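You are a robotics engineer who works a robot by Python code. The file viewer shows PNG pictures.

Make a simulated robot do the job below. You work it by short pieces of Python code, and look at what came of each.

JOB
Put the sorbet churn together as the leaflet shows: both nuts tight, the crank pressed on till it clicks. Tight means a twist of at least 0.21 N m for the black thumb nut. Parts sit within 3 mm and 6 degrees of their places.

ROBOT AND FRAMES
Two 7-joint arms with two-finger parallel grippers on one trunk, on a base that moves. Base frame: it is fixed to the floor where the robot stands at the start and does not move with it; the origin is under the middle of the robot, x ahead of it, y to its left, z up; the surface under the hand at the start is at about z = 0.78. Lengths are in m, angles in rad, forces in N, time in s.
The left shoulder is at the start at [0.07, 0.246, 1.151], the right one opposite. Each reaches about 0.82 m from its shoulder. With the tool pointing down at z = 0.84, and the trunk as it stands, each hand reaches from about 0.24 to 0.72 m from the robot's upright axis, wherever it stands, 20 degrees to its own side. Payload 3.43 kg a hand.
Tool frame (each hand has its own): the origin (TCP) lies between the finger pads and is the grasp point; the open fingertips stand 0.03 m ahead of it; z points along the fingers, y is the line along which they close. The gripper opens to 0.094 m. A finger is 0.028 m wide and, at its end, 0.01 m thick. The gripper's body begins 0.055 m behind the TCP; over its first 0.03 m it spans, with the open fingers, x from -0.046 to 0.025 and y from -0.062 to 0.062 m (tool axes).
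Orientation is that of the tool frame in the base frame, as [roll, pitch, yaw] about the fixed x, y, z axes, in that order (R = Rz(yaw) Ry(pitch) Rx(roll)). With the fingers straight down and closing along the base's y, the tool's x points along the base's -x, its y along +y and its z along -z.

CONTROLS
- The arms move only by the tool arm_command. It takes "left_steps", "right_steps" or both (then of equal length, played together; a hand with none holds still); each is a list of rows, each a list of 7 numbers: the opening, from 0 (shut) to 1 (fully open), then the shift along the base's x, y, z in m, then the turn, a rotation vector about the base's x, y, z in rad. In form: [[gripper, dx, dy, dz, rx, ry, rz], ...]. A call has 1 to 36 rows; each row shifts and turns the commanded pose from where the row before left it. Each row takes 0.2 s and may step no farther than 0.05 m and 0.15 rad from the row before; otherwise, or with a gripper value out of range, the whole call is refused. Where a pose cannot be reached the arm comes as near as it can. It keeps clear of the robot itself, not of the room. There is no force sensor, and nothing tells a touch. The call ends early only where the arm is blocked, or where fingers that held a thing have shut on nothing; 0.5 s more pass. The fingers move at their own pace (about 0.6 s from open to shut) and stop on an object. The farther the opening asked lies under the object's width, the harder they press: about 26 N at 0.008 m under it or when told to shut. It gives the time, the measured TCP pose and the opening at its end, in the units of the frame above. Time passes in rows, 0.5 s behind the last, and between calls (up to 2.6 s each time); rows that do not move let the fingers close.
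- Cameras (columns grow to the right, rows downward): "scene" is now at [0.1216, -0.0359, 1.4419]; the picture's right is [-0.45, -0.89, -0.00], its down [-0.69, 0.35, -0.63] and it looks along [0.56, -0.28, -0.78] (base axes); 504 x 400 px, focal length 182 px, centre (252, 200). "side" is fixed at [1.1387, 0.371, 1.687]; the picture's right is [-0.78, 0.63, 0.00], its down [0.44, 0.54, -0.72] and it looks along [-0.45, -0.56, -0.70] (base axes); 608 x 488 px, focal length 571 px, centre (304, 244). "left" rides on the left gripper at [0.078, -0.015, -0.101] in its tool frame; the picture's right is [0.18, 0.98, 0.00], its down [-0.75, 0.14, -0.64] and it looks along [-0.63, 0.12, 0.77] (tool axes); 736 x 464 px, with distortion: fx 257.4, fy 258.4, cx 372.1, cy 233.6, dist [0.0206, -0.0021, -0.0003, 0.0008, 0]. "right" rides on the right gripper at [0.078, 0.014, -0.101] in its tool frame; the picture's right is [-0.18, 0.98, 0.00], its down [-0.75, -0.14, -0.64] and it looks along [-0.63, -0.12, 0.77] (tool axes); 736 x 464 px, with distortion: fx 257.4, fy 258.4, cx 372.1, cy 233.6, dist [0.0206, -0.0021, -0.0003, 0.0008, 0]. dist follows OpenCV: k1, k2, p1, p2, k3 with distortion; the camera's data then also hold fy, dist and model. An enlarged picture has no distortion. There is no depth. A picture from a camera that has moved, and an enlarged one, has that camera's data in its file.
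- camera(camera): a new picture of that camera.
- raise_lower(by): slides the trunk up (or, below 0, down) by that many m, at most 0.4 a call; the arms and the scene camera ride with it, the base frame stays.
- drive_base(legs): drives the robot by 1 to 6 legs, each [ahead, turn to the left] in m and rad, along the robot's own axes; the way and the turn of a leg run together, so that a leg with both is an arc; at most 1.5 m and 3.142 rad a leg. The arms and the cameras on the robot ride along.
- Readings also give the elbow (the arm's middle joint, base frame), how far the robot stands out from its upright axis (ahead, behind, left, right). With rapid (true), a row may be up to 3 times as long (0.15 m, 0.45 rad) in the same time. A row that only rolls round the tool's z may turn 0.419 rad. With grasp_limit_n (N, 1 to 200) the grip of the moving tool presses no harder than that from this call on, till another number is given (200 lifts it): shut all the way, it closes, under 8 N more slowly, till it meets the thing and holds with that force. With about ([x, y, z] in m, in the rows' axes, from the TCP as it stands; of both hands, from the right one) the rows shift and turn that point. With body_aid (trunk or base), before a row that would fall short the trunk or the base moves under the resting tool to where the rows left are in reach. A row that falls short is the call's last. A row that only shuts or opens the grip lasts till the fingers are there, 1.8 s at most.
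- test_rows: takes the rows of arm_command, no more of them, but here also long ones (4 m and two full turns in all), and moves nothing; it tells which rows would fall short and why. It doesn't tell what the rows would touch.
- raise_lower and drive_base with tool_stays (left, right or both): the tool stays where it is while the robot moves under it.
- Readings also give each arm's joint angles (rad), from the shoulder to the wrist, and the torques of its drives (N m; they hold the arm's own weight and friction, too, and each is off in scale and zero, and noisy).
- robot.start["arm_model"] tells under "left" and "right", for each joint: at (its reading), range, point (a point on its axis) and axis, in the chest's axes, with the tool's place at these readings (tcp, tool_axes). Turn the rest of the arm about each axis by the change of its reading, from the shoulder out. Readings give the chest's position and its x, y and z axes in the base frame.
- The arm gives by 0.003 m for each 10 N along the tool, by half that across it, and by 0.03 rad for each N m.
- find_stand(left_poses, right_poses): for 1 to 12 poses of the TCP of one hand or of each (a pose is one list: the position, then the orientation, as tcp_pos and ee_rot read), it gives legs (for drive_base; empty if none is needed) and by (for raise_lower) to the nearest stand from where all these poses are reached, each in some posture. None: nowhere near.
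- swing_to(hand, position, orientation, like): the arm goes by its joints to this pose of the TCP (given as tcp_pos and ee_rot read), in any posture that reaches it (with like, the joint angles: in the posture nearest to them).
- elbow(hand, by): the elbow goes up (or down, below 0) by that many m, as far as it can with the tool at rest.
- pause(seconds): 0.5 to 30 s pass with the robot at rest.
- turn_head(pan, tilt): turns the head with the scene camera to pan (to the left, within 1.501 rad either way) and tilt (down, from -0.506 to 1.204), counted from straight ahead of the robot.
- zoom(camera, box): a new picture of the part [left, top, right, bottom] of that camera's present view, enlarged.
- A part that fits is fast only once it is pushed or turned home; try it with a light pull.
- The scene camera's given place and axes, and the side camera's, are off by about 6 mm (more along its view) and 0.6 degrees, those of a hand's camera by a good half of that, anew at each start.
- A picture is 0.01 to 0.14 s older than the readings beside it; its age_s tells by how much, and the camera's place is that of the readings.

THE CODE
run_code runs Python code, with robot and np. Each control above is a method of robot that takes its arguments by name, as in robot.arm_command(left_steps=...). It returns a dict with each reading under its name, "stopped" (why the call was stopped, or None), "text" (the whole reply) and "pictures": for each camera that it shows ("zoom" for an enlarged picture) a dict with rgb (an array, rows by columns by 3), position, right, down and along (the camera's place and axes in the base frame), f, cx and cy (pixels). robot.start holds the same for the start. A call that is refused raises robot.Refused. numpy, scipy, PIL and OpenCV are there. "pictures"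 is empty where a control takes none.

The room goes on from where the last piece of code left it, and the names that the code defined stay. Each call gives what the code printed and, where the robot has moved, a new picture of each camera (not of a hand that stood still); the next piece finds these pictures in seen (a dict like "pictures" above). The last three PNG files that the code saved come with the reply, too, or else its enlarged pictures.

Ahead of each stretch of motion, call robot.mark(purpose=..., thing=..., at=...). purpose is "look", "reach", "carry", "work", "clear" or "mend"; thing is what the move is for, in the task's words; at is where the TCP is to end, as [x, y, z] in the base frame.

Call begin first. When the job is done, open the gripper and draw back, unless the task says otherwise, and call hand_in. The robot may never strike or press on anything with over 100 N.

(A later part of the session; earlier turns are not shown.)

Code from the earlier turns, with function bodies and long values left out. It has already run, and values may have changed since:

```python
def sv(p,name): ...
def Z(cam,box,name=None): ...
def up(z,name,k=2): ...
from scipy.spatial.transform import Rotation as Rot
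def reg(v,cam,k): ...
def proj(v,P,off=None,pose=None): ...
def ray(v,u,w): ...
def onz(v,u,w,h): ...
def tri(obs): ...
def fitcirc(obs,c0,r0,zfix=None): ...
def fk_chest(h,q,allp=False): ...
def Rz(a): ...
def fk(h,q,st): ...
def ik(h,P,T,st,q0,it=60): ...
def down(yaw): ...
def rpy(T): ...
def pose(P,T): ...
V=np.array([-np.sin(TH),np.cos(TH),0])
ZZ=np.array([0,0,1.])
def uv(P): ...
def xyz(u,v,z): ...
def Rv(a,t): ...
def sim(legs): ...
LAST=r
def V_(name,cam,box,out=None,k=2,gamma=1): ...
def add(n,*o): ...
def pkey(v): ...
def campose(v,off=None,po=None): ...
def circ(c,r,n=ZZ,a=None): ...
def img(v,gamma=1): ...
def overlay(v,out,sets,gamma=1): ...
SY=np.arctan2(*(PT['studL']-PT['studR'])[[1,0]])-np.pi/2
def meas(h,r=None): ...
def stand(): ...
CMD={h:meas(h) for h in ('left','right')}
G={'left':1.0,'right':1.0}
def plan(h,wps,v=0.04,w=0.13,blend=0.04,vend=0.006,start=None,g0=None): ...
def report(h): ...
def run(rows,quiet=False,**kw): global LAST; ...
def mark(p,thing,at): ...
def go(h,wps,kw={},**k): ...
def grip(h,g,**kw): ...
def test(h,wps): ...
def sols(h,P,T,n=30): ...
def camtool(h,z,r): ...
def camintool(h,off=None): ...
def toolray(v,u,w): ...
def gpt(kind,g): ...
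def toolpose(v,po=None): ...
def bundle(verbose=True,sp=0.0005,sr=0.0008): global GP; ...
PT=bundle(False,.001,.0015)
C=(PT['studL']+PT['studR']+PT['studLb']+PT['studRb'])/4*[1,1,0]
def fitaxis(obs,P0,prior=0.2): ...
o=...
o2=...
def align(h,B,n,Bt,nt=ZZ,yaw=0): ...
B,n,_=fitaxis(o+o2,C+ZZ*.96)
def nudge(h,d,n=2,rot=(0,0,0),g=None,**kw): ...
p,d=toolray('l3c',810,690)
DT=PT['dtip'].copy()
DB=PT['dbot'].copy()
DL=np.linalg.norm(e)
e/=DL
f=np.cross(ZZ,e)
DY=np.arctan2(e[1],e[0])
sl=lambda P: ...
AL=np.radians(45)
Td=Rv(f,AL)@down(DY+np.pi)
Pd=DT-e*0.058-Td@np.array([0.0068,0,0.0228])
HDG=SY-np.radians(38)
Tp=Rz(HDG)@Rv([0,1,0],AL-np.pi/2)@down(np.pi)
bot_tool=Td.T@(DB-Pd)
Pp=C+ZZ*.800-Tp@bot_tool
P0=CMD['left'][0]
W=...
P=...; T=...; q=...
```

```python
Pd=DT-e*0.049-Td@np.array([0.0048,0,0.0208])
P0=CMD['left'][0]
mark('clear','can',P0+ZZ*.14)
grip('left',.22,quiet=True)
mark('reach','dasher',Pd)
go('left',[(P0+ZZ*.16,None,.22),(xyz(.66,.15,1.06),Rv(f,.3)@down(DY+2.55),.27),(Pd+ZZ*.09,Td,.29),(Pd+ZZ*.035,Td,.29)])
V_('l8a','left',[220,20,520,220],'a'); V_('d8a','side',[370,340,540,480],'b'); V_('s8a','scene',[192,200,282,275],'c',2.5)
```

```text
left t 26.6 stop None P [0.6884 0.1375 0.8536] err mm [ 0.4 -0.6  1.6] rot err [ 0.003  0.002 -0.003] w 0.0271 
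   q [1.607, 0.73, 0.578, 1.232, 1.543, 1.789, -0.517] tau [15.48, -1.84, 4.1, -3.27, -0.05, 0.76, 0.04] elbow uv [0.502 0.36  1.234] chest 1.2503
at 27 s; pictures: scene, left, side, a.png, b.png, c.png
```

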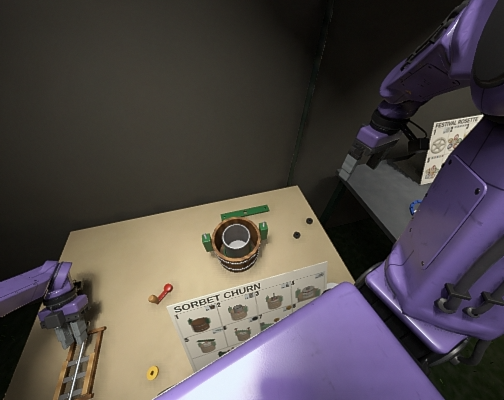

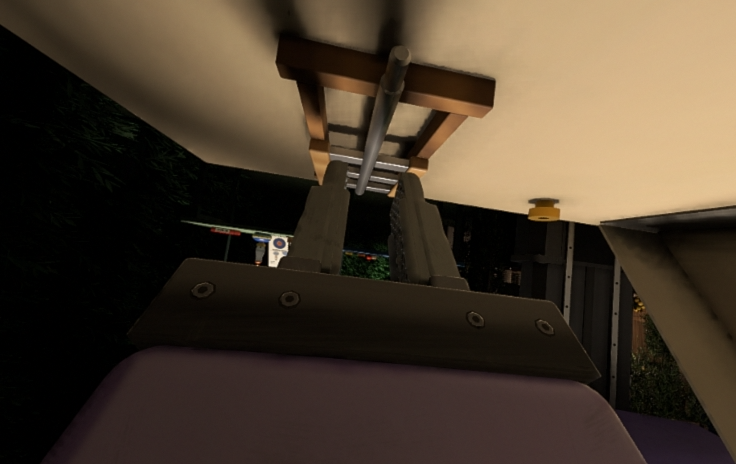

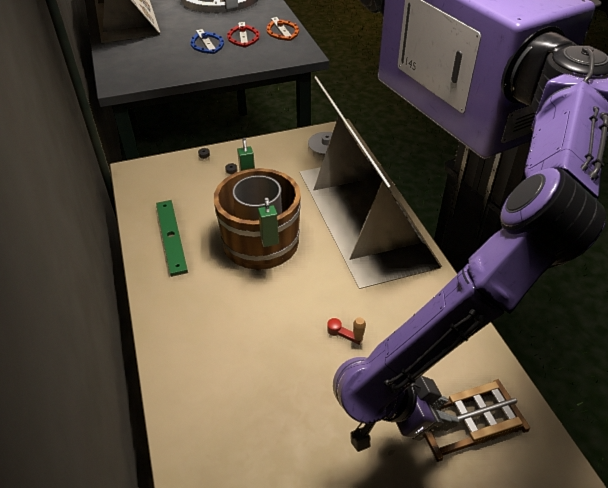

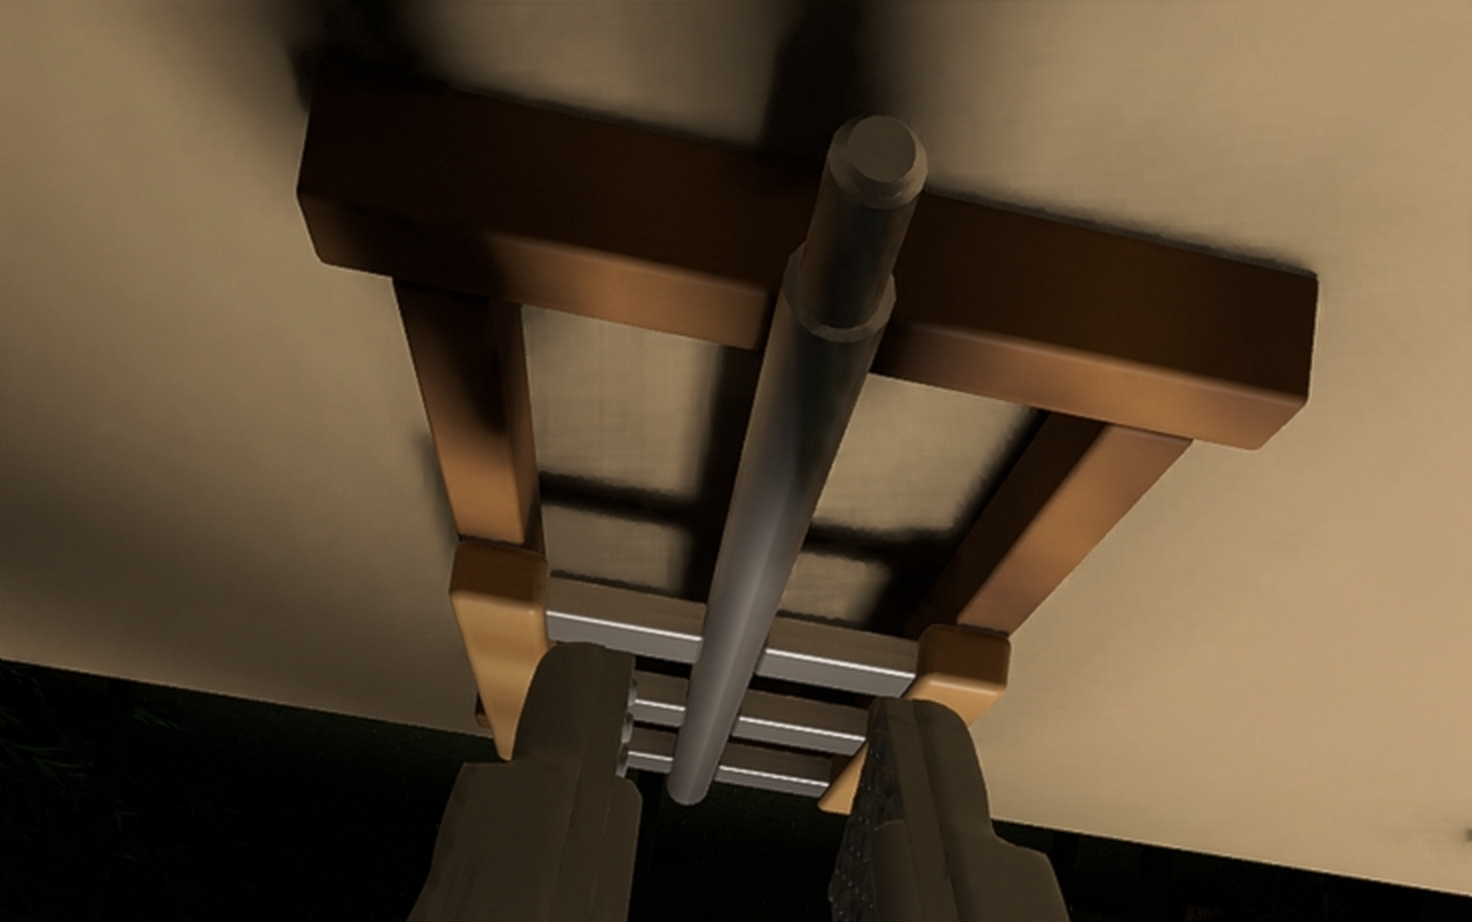

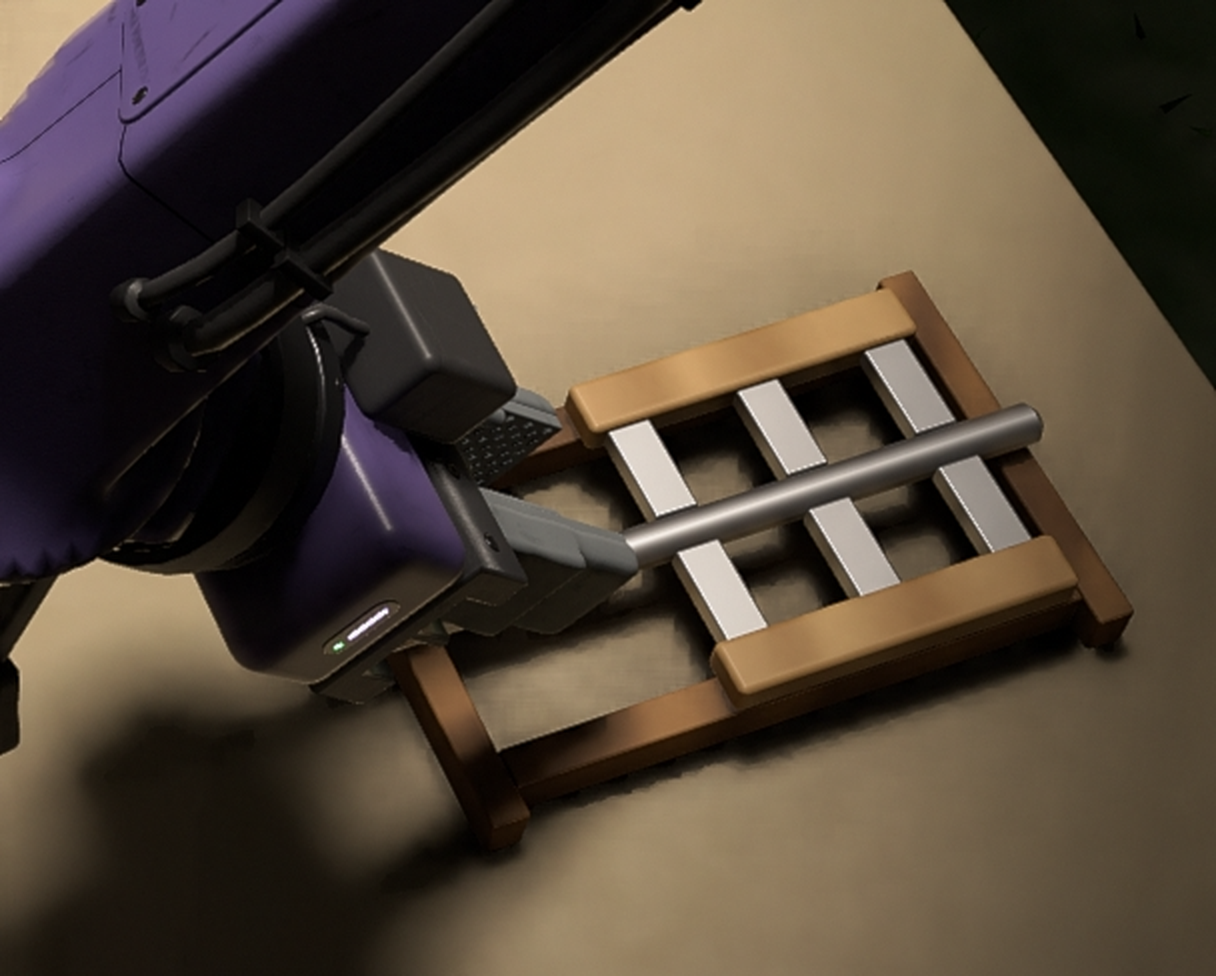

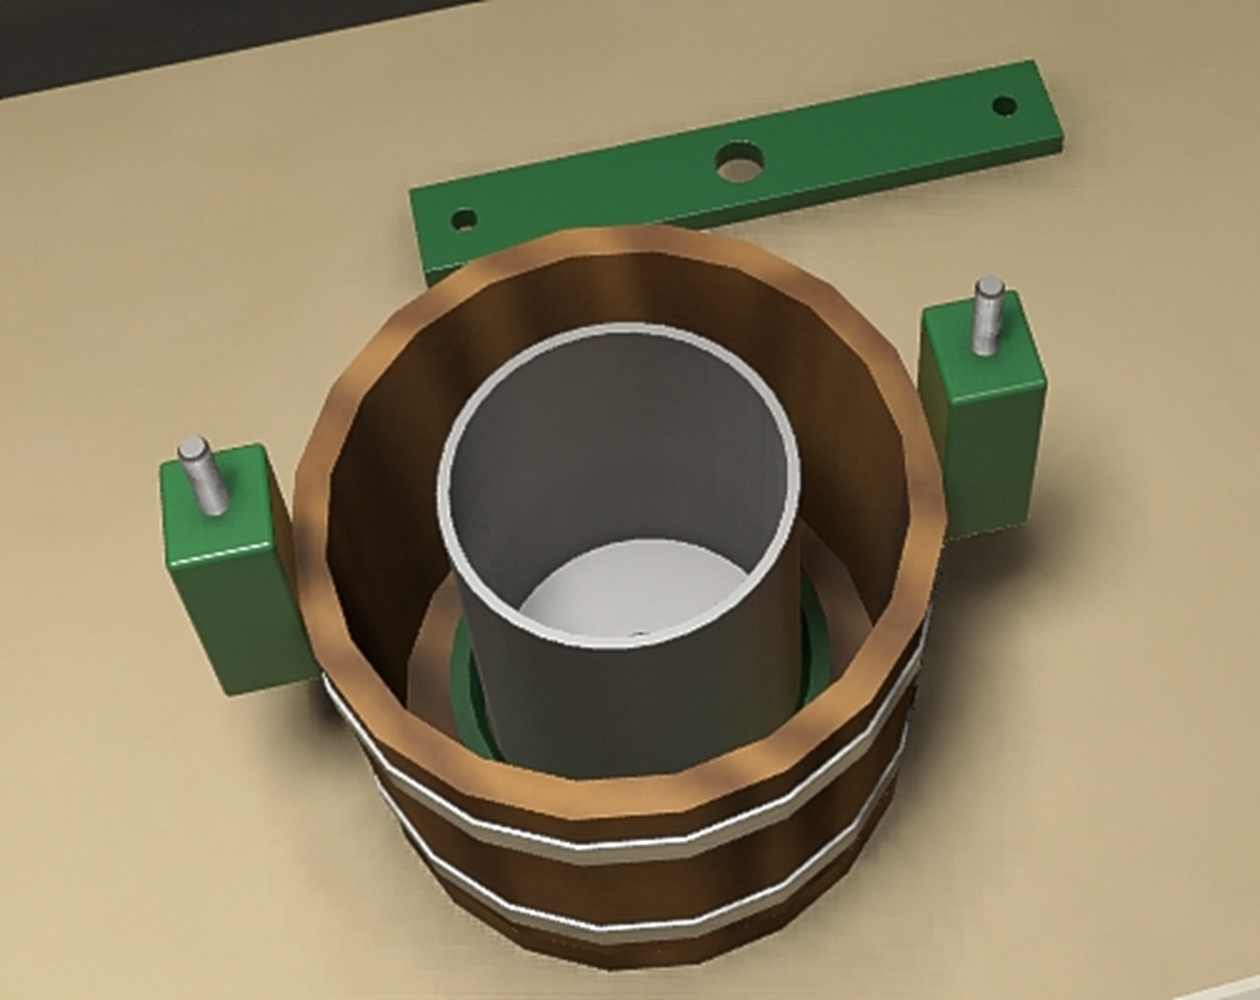

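```python
print(proj('l8a',DT),proj('l8a',DB))
p,d=ray('l8a',881,149); X=p+d*((DT-p)@e)/(d@e); print('tip',sl(X))
p,d=ray('l8a',689,783); X=p+d*((DB-p)@e)/(d@e); print('bot',sl(X))
for pt in [(1318,275),(1307,400),(297,190)]:
    p,d=ray('l8a',*pt); X=p+d*((DT-.025*e-p)@e)/(d@e); print('bar',sl(X))
print(toolpose('l8a')[0]-CMD['left'][0])
V_('l8b','left',[505,180,585,235],'a',gamma=.7); V_('d8b','side',[205,160,310,245],'b'); V_('r8b','right',[510,20,736,180],'c')
```

```text
[898.7694 158.7315] [694.1738 786.5761]
tip [0.     0.0014 0.7984]
bot [0.1983 0.0013 0.798 ]
bar [ 0.025  -0.0472  0.7802]
bar [ 0.025  -0.0473  0.7934]
bar [0.025  0.0504 0.7934]
[-0.0005  0.0008  0.0008]
at 27 s; pictures: a.png, b.png, c.png
```

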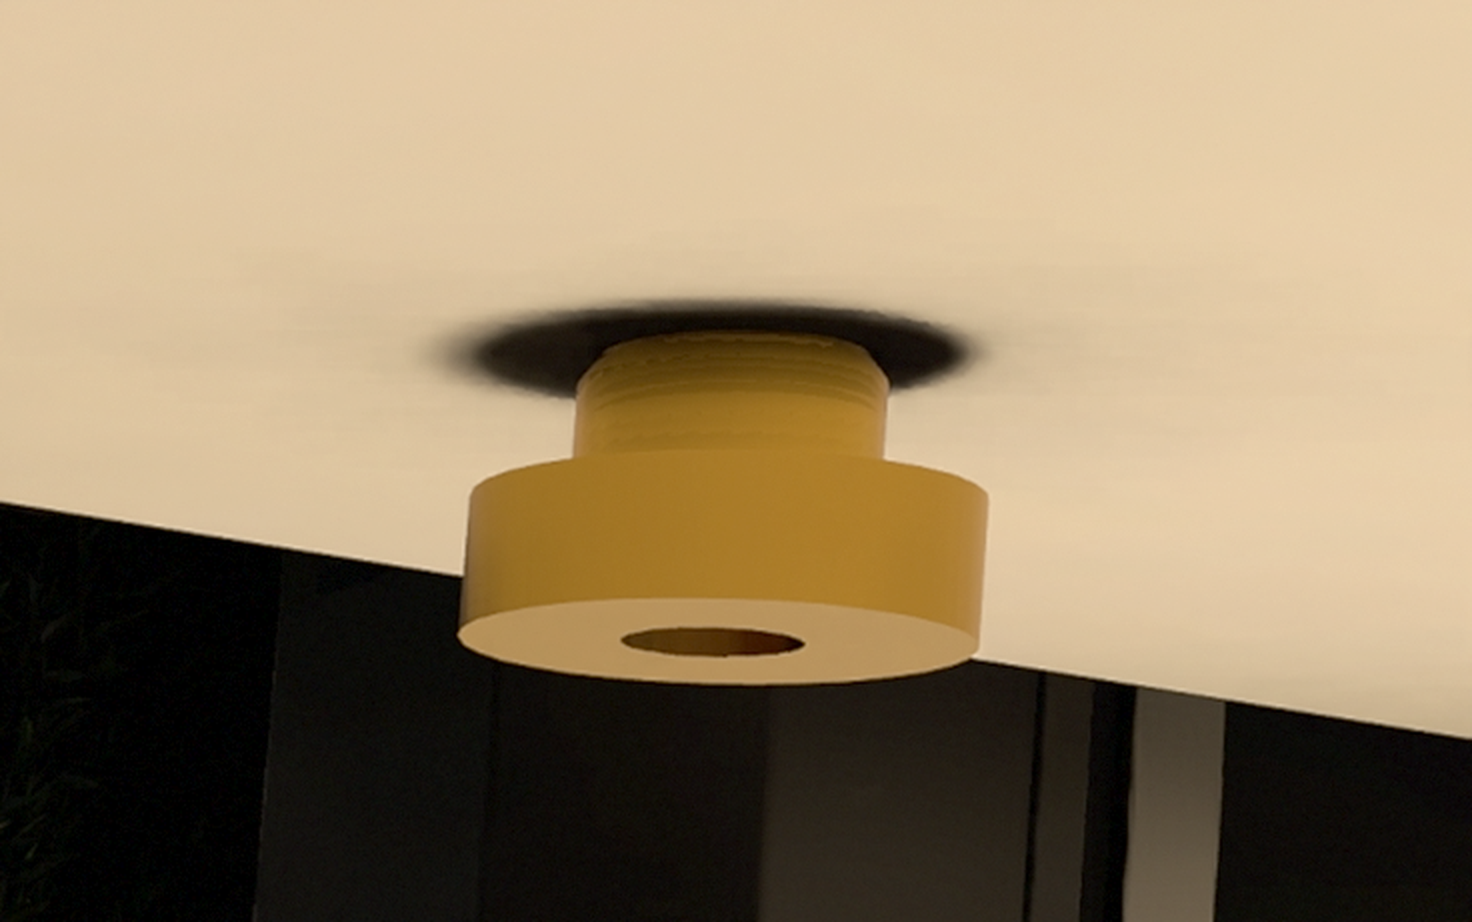

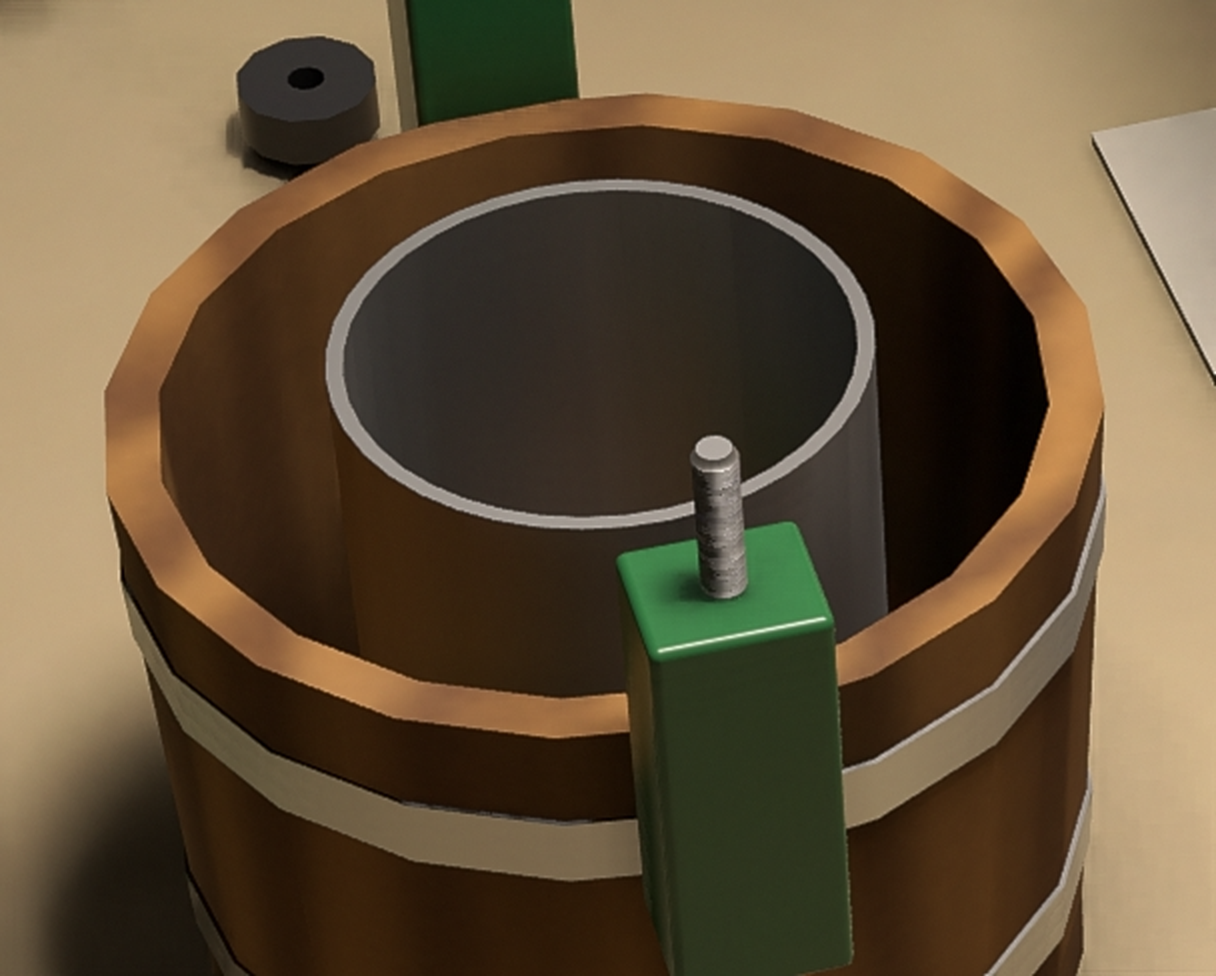

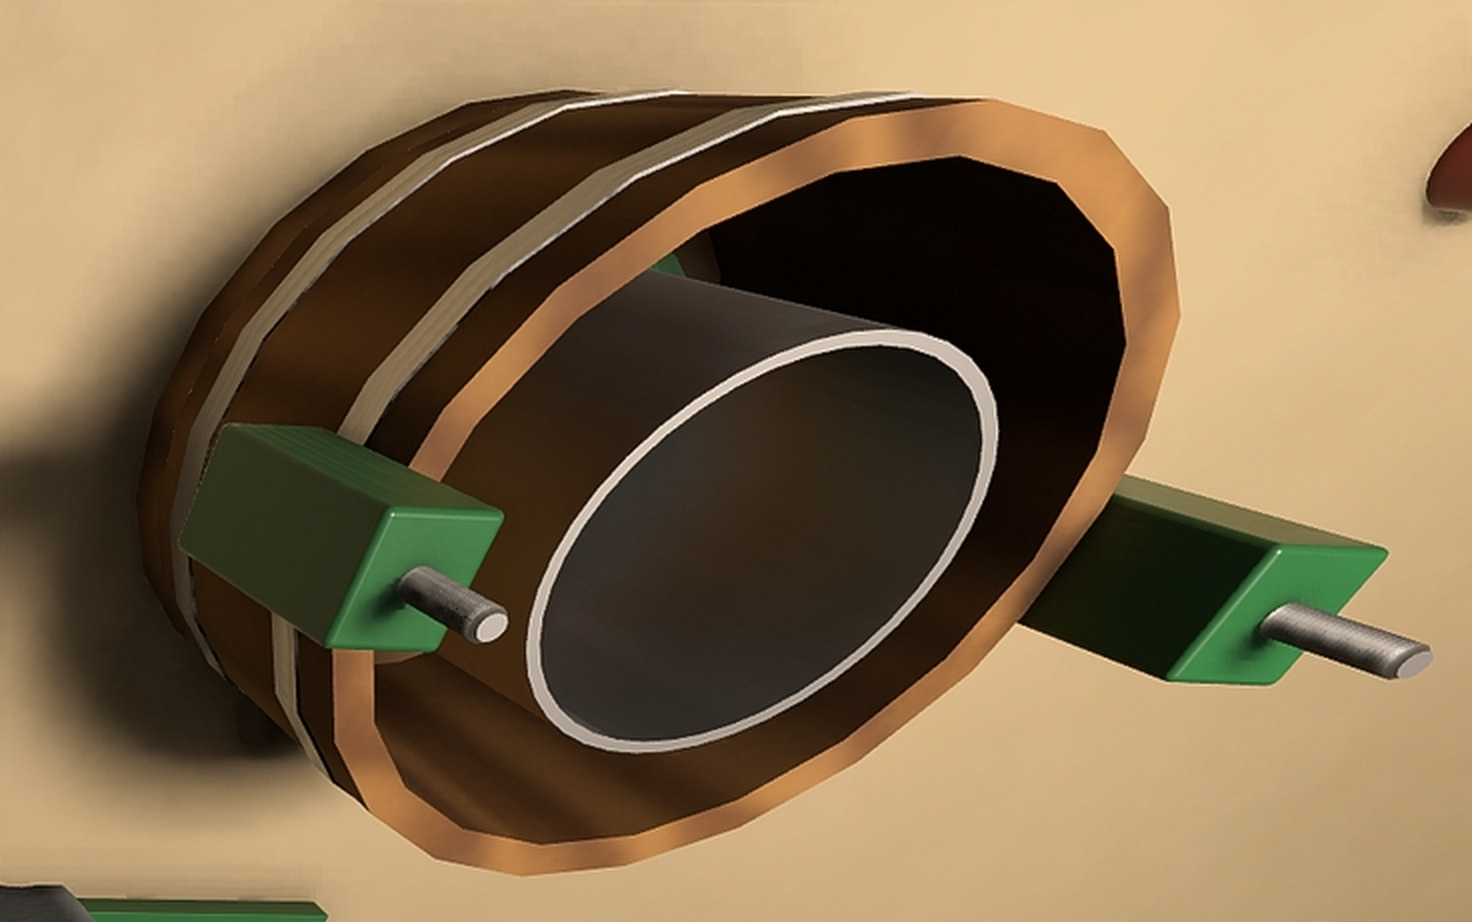

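```python
print('studs',tri([('d8b',714,446.5),('r8b',1415,664),('s8a',193,447)]),tri([('r8b',490.5,627),('s8a',990.5,285.5),('tub',602,59)]))
print('can',fitcirc([('d8b',326,360),('d8b',875,340),('d8b',620,179),('d8b',585,529),('r8b',526,650),('r8b',999,425),('r8b',890,329),('r8b',642,753),('s8a',437,492),('s8a',801,470),('s8a',628,323),('s8a',610,649)],[.64,-.42,.93],.05))
add('bush',('l8b',713,642)); add('dtip',('l8a',881,149))
Pd2=Pd+f*.0008-ZZ*.001
mark('reach','dasher',Pd2)
go('left',[(Pd2,Td,.29)],v=.02,vend=.003)
grip('left',0)
V_('l9a','left',[220,20,520,220],'a',gamma=.6)
Pp=C+ZZ*.800-Tp@(Td.T@(DB-Pd))
mark('carry','dasher',Pp)
go('left',[(Pd2+ZZ*.05,Td,0)],v=.025,vend=.015)
V_('l9b','left',[220,20,520,220],'b',gamma=.6); V_('d9a','side',[370,340,540,480],'c')
```

```text
studs (array([ 0.6802, -0.3231,  0.9903]), [np.float64(0.85), np.float64(1.02), np.float64(0.33)]) (array([ 0.6002, -0.5151,  0.9897]), [np.float64(0.97), np.float64(0.48), np.float64(0.83)])
can (array([ 0.6396, -0.4198,  0.9292,  0.0501]), np.float64(0.0012242255267072497))
left t 28.0 stop None P [0.6869 0.1415 0.8162] err mm [-1.4  2.6  0.2] rot err [ 0.002  0.003 -0.003] w 0.0271 
   q [1.475, 0.675, 0.613, 1.101, 1.576, 1.744, -0.538] tau [15.75, -0.87, 3.91, -3.29, -0.1, 0.6, 0.12] elbow uv [0.51  0.348 1.207] chest 1.2503
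left t 28.6 stop None P [0.6872 0.1412 0.8161] err mm [-1.1  2.3  0.1] rot err [ 0.002  0.002 -0.001] w 0.0091 
   q [1.475, 0.674, 0.613, 1.098, 1.578, 1.745, -0.539] tau [15.92, -0.32, 3.62, -3.29, -0.21, 0.65, 0.06] elbow uv [0.51  0.348 1.207] chest 1.2503
left t 30.0 stop None P [0.6887 0.1397 0.8665] err mm [0.4 0.8 0.5] rot err [ 0.001 -0.002 -0.003] w 0.0091 
   q [1.656, 0.754, 0.565, 1.276, 1.527, 1.808, -0.517] tau [15.75, -2.23, 4.4, -3.16, -0.03, 1.08, 0.02] elbow uv [0.494 0.367 1.245] chest 1.2503
at 30 s; pictures: scene, left, side, a.png, b.png, c.png
```

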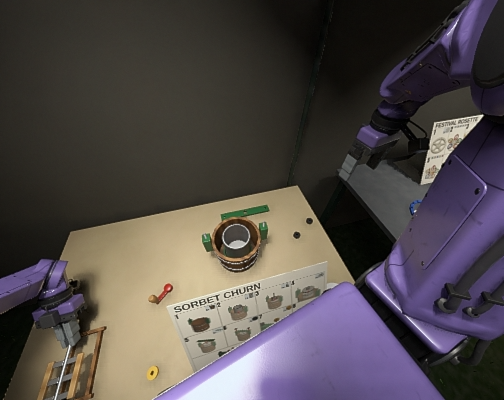

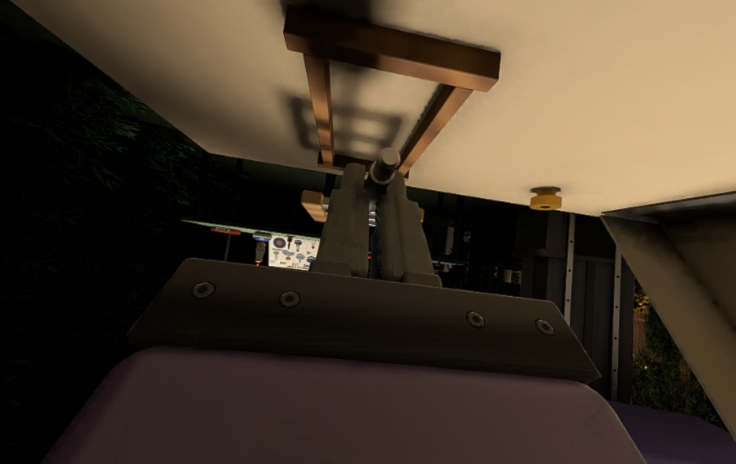

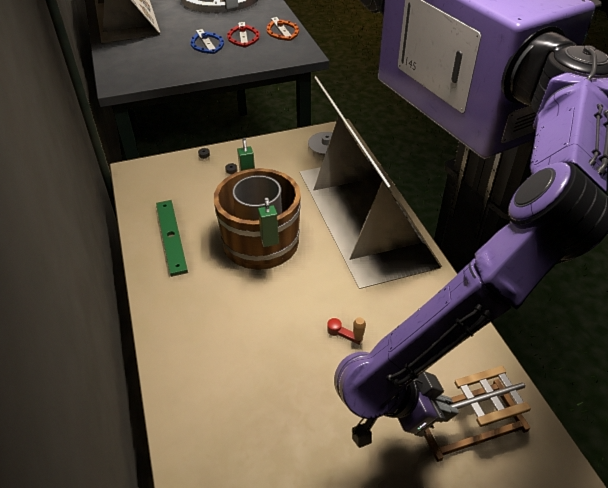

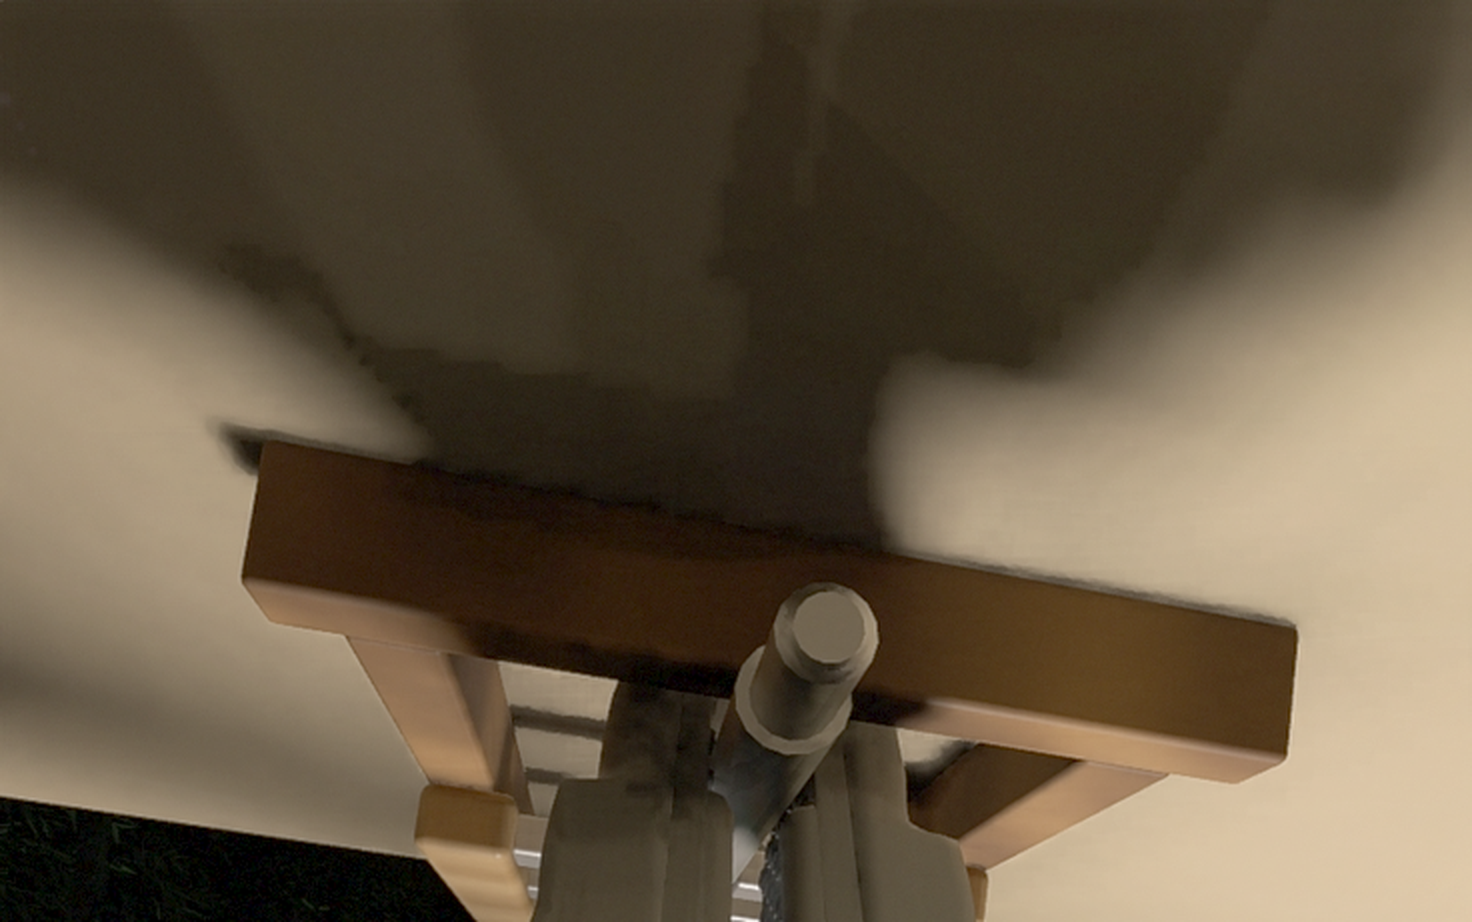

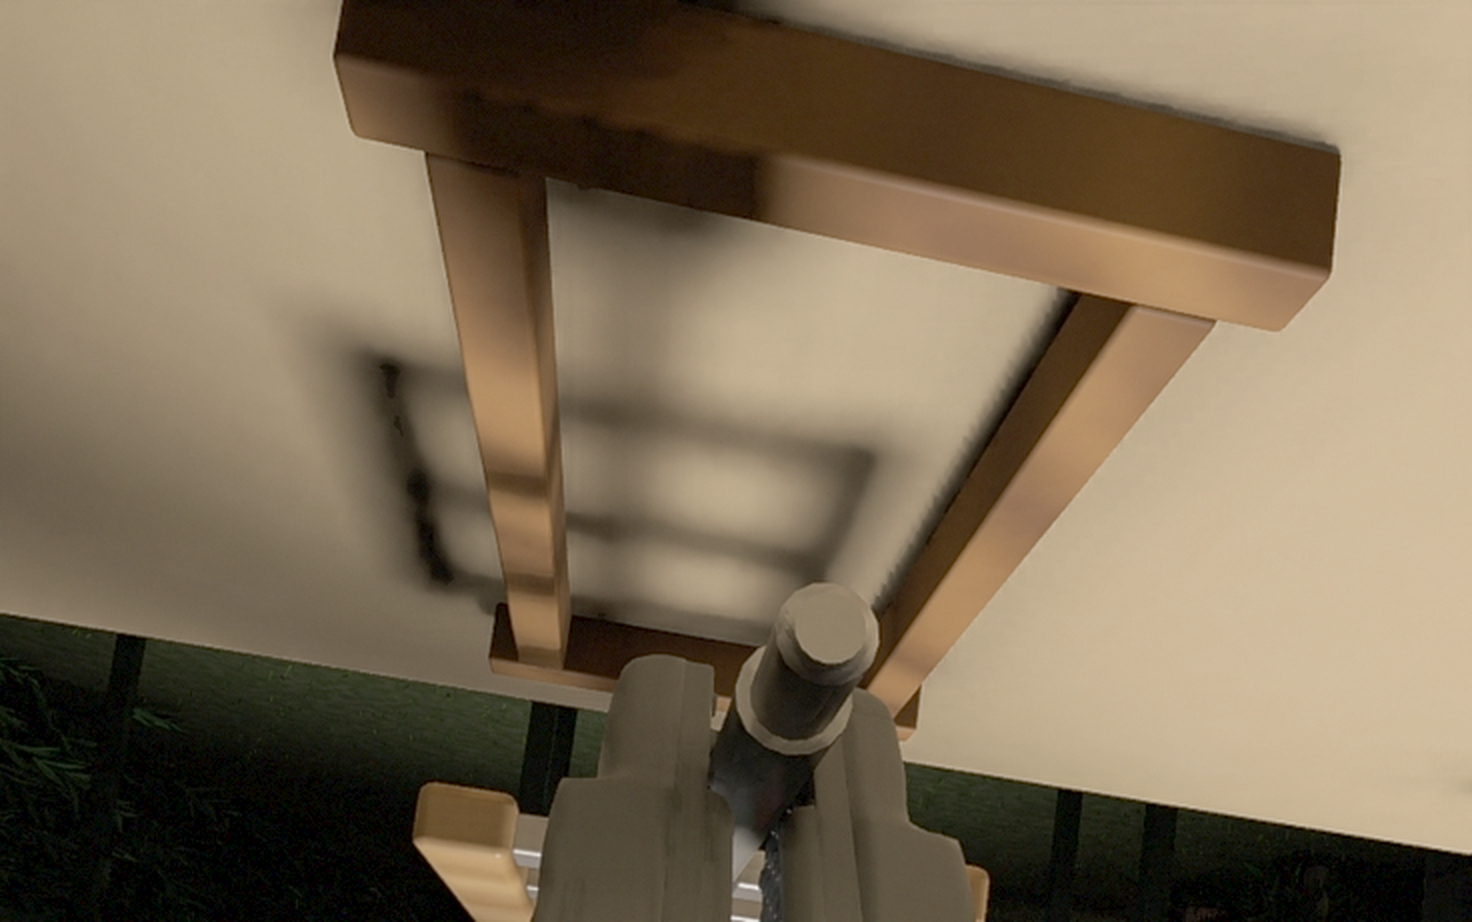

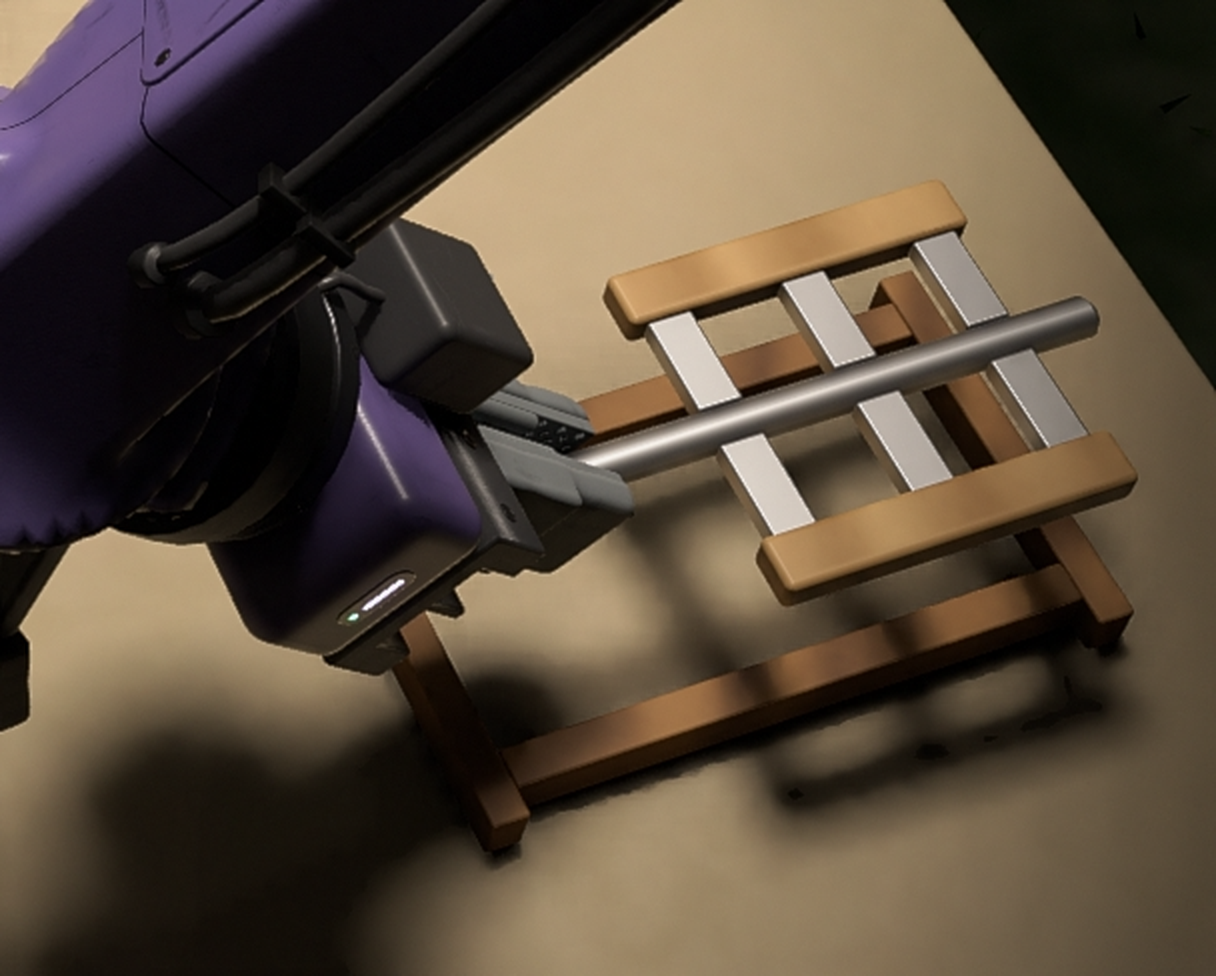

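```python
bot_tool=Td.T@(DB-Pd); tip_tool=Td.T@(DT-Pd)
Tm=Rz(DY-.35)@Rv([0,1,0],AL-1.15)@down(np.pi)
W=[(xyz(.68,.21,1.14),Tm,0),(Pp+ZZ*.225+V*.05,Tp,0),(Pp+ZZ*.2,Tp,0),(Pp+ZZ*.15,Tp,0)]
rows,poses=plan('left',W)
for P,T in poses[::2]: print(uv(P).round(3),uv(P+T@bot_tool).round(3),uv(P-.19*T[:,2]).round(3))
t=robot.test_rows(left_steps=rows)['text']; print(t)
if 'every row' in t:
    run({'left':rows})
    V_('d10','side',[180,75,340,215],'a',gamma=.7); V_('r10','right',[560,50,736,230],'b',gamma=.7); V_('s10','scene',[192,185,282,260],'c',2.5,gamma=.7)
```

```text
[0.597 0.369 0.876] [0.437 0.37  0.851] [0.725 0.368 1.016]
[0.612 0.341 0.922] [0.46  0.349 0.867] [0.711 0.34  1.084]
[0.63  0.306 0.981] [0.497 0.32  0.89 ] [0.687 0.306 1.162]
[0.649 0.27  1.04 ] [0.543 0.288 0.919] [0.661 0.277 1.229]
[0.667 0.235 1.099] [0.595 0.253 0.955] [0.634 0.25  1.285]
[0.684 0.187 1.143] [0.642 0.202 0.988] [0.616 0.214 1.318]
[0.697 0.11  1.155] [0.671 0.12  0.995] [0.616 0.153 1.321]
[0.71  0.033 1.166] [0.699 0.036 1.005] [0.619 0.091 1.322]
[ 0.723 -0.044  1.177] [ 0.727 -0.049  1.016] [0.624 0.03  1.321]
[ 0.732 -0.119  1.176] [ 0.746 -0.131  1.015] [ 0.629 -0.034  1.311]
[ 0.733 -0.151  1.138] [ 0.747 -0.163  0.977] [ 0.629 -0.065  1.272]
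[ 0.733 -0.152  1.111] [ 0.747 -0.163  0.95 ] [ 0.629 -0.066  1.245]
every row is in reach
left t 35.1 stop None P [ 0.6328 -0.4021  1.11  ] err mm [ 2.2  0.3 -0.6] rot err [0.004 0.004 0.004] w 0.0091 
   q [2.028, 0.262, 1.196, 2.047, 0.84, 0.84, 1.045] tau [13.93, 0.96, 8.71, -3.01, -0.89, -0.16, 0.12] elbow uv [0.564 0.239 1.368] chest 1.2503
at 35 s; pictures: scene, left, side, a.png, b.png, c.png
```

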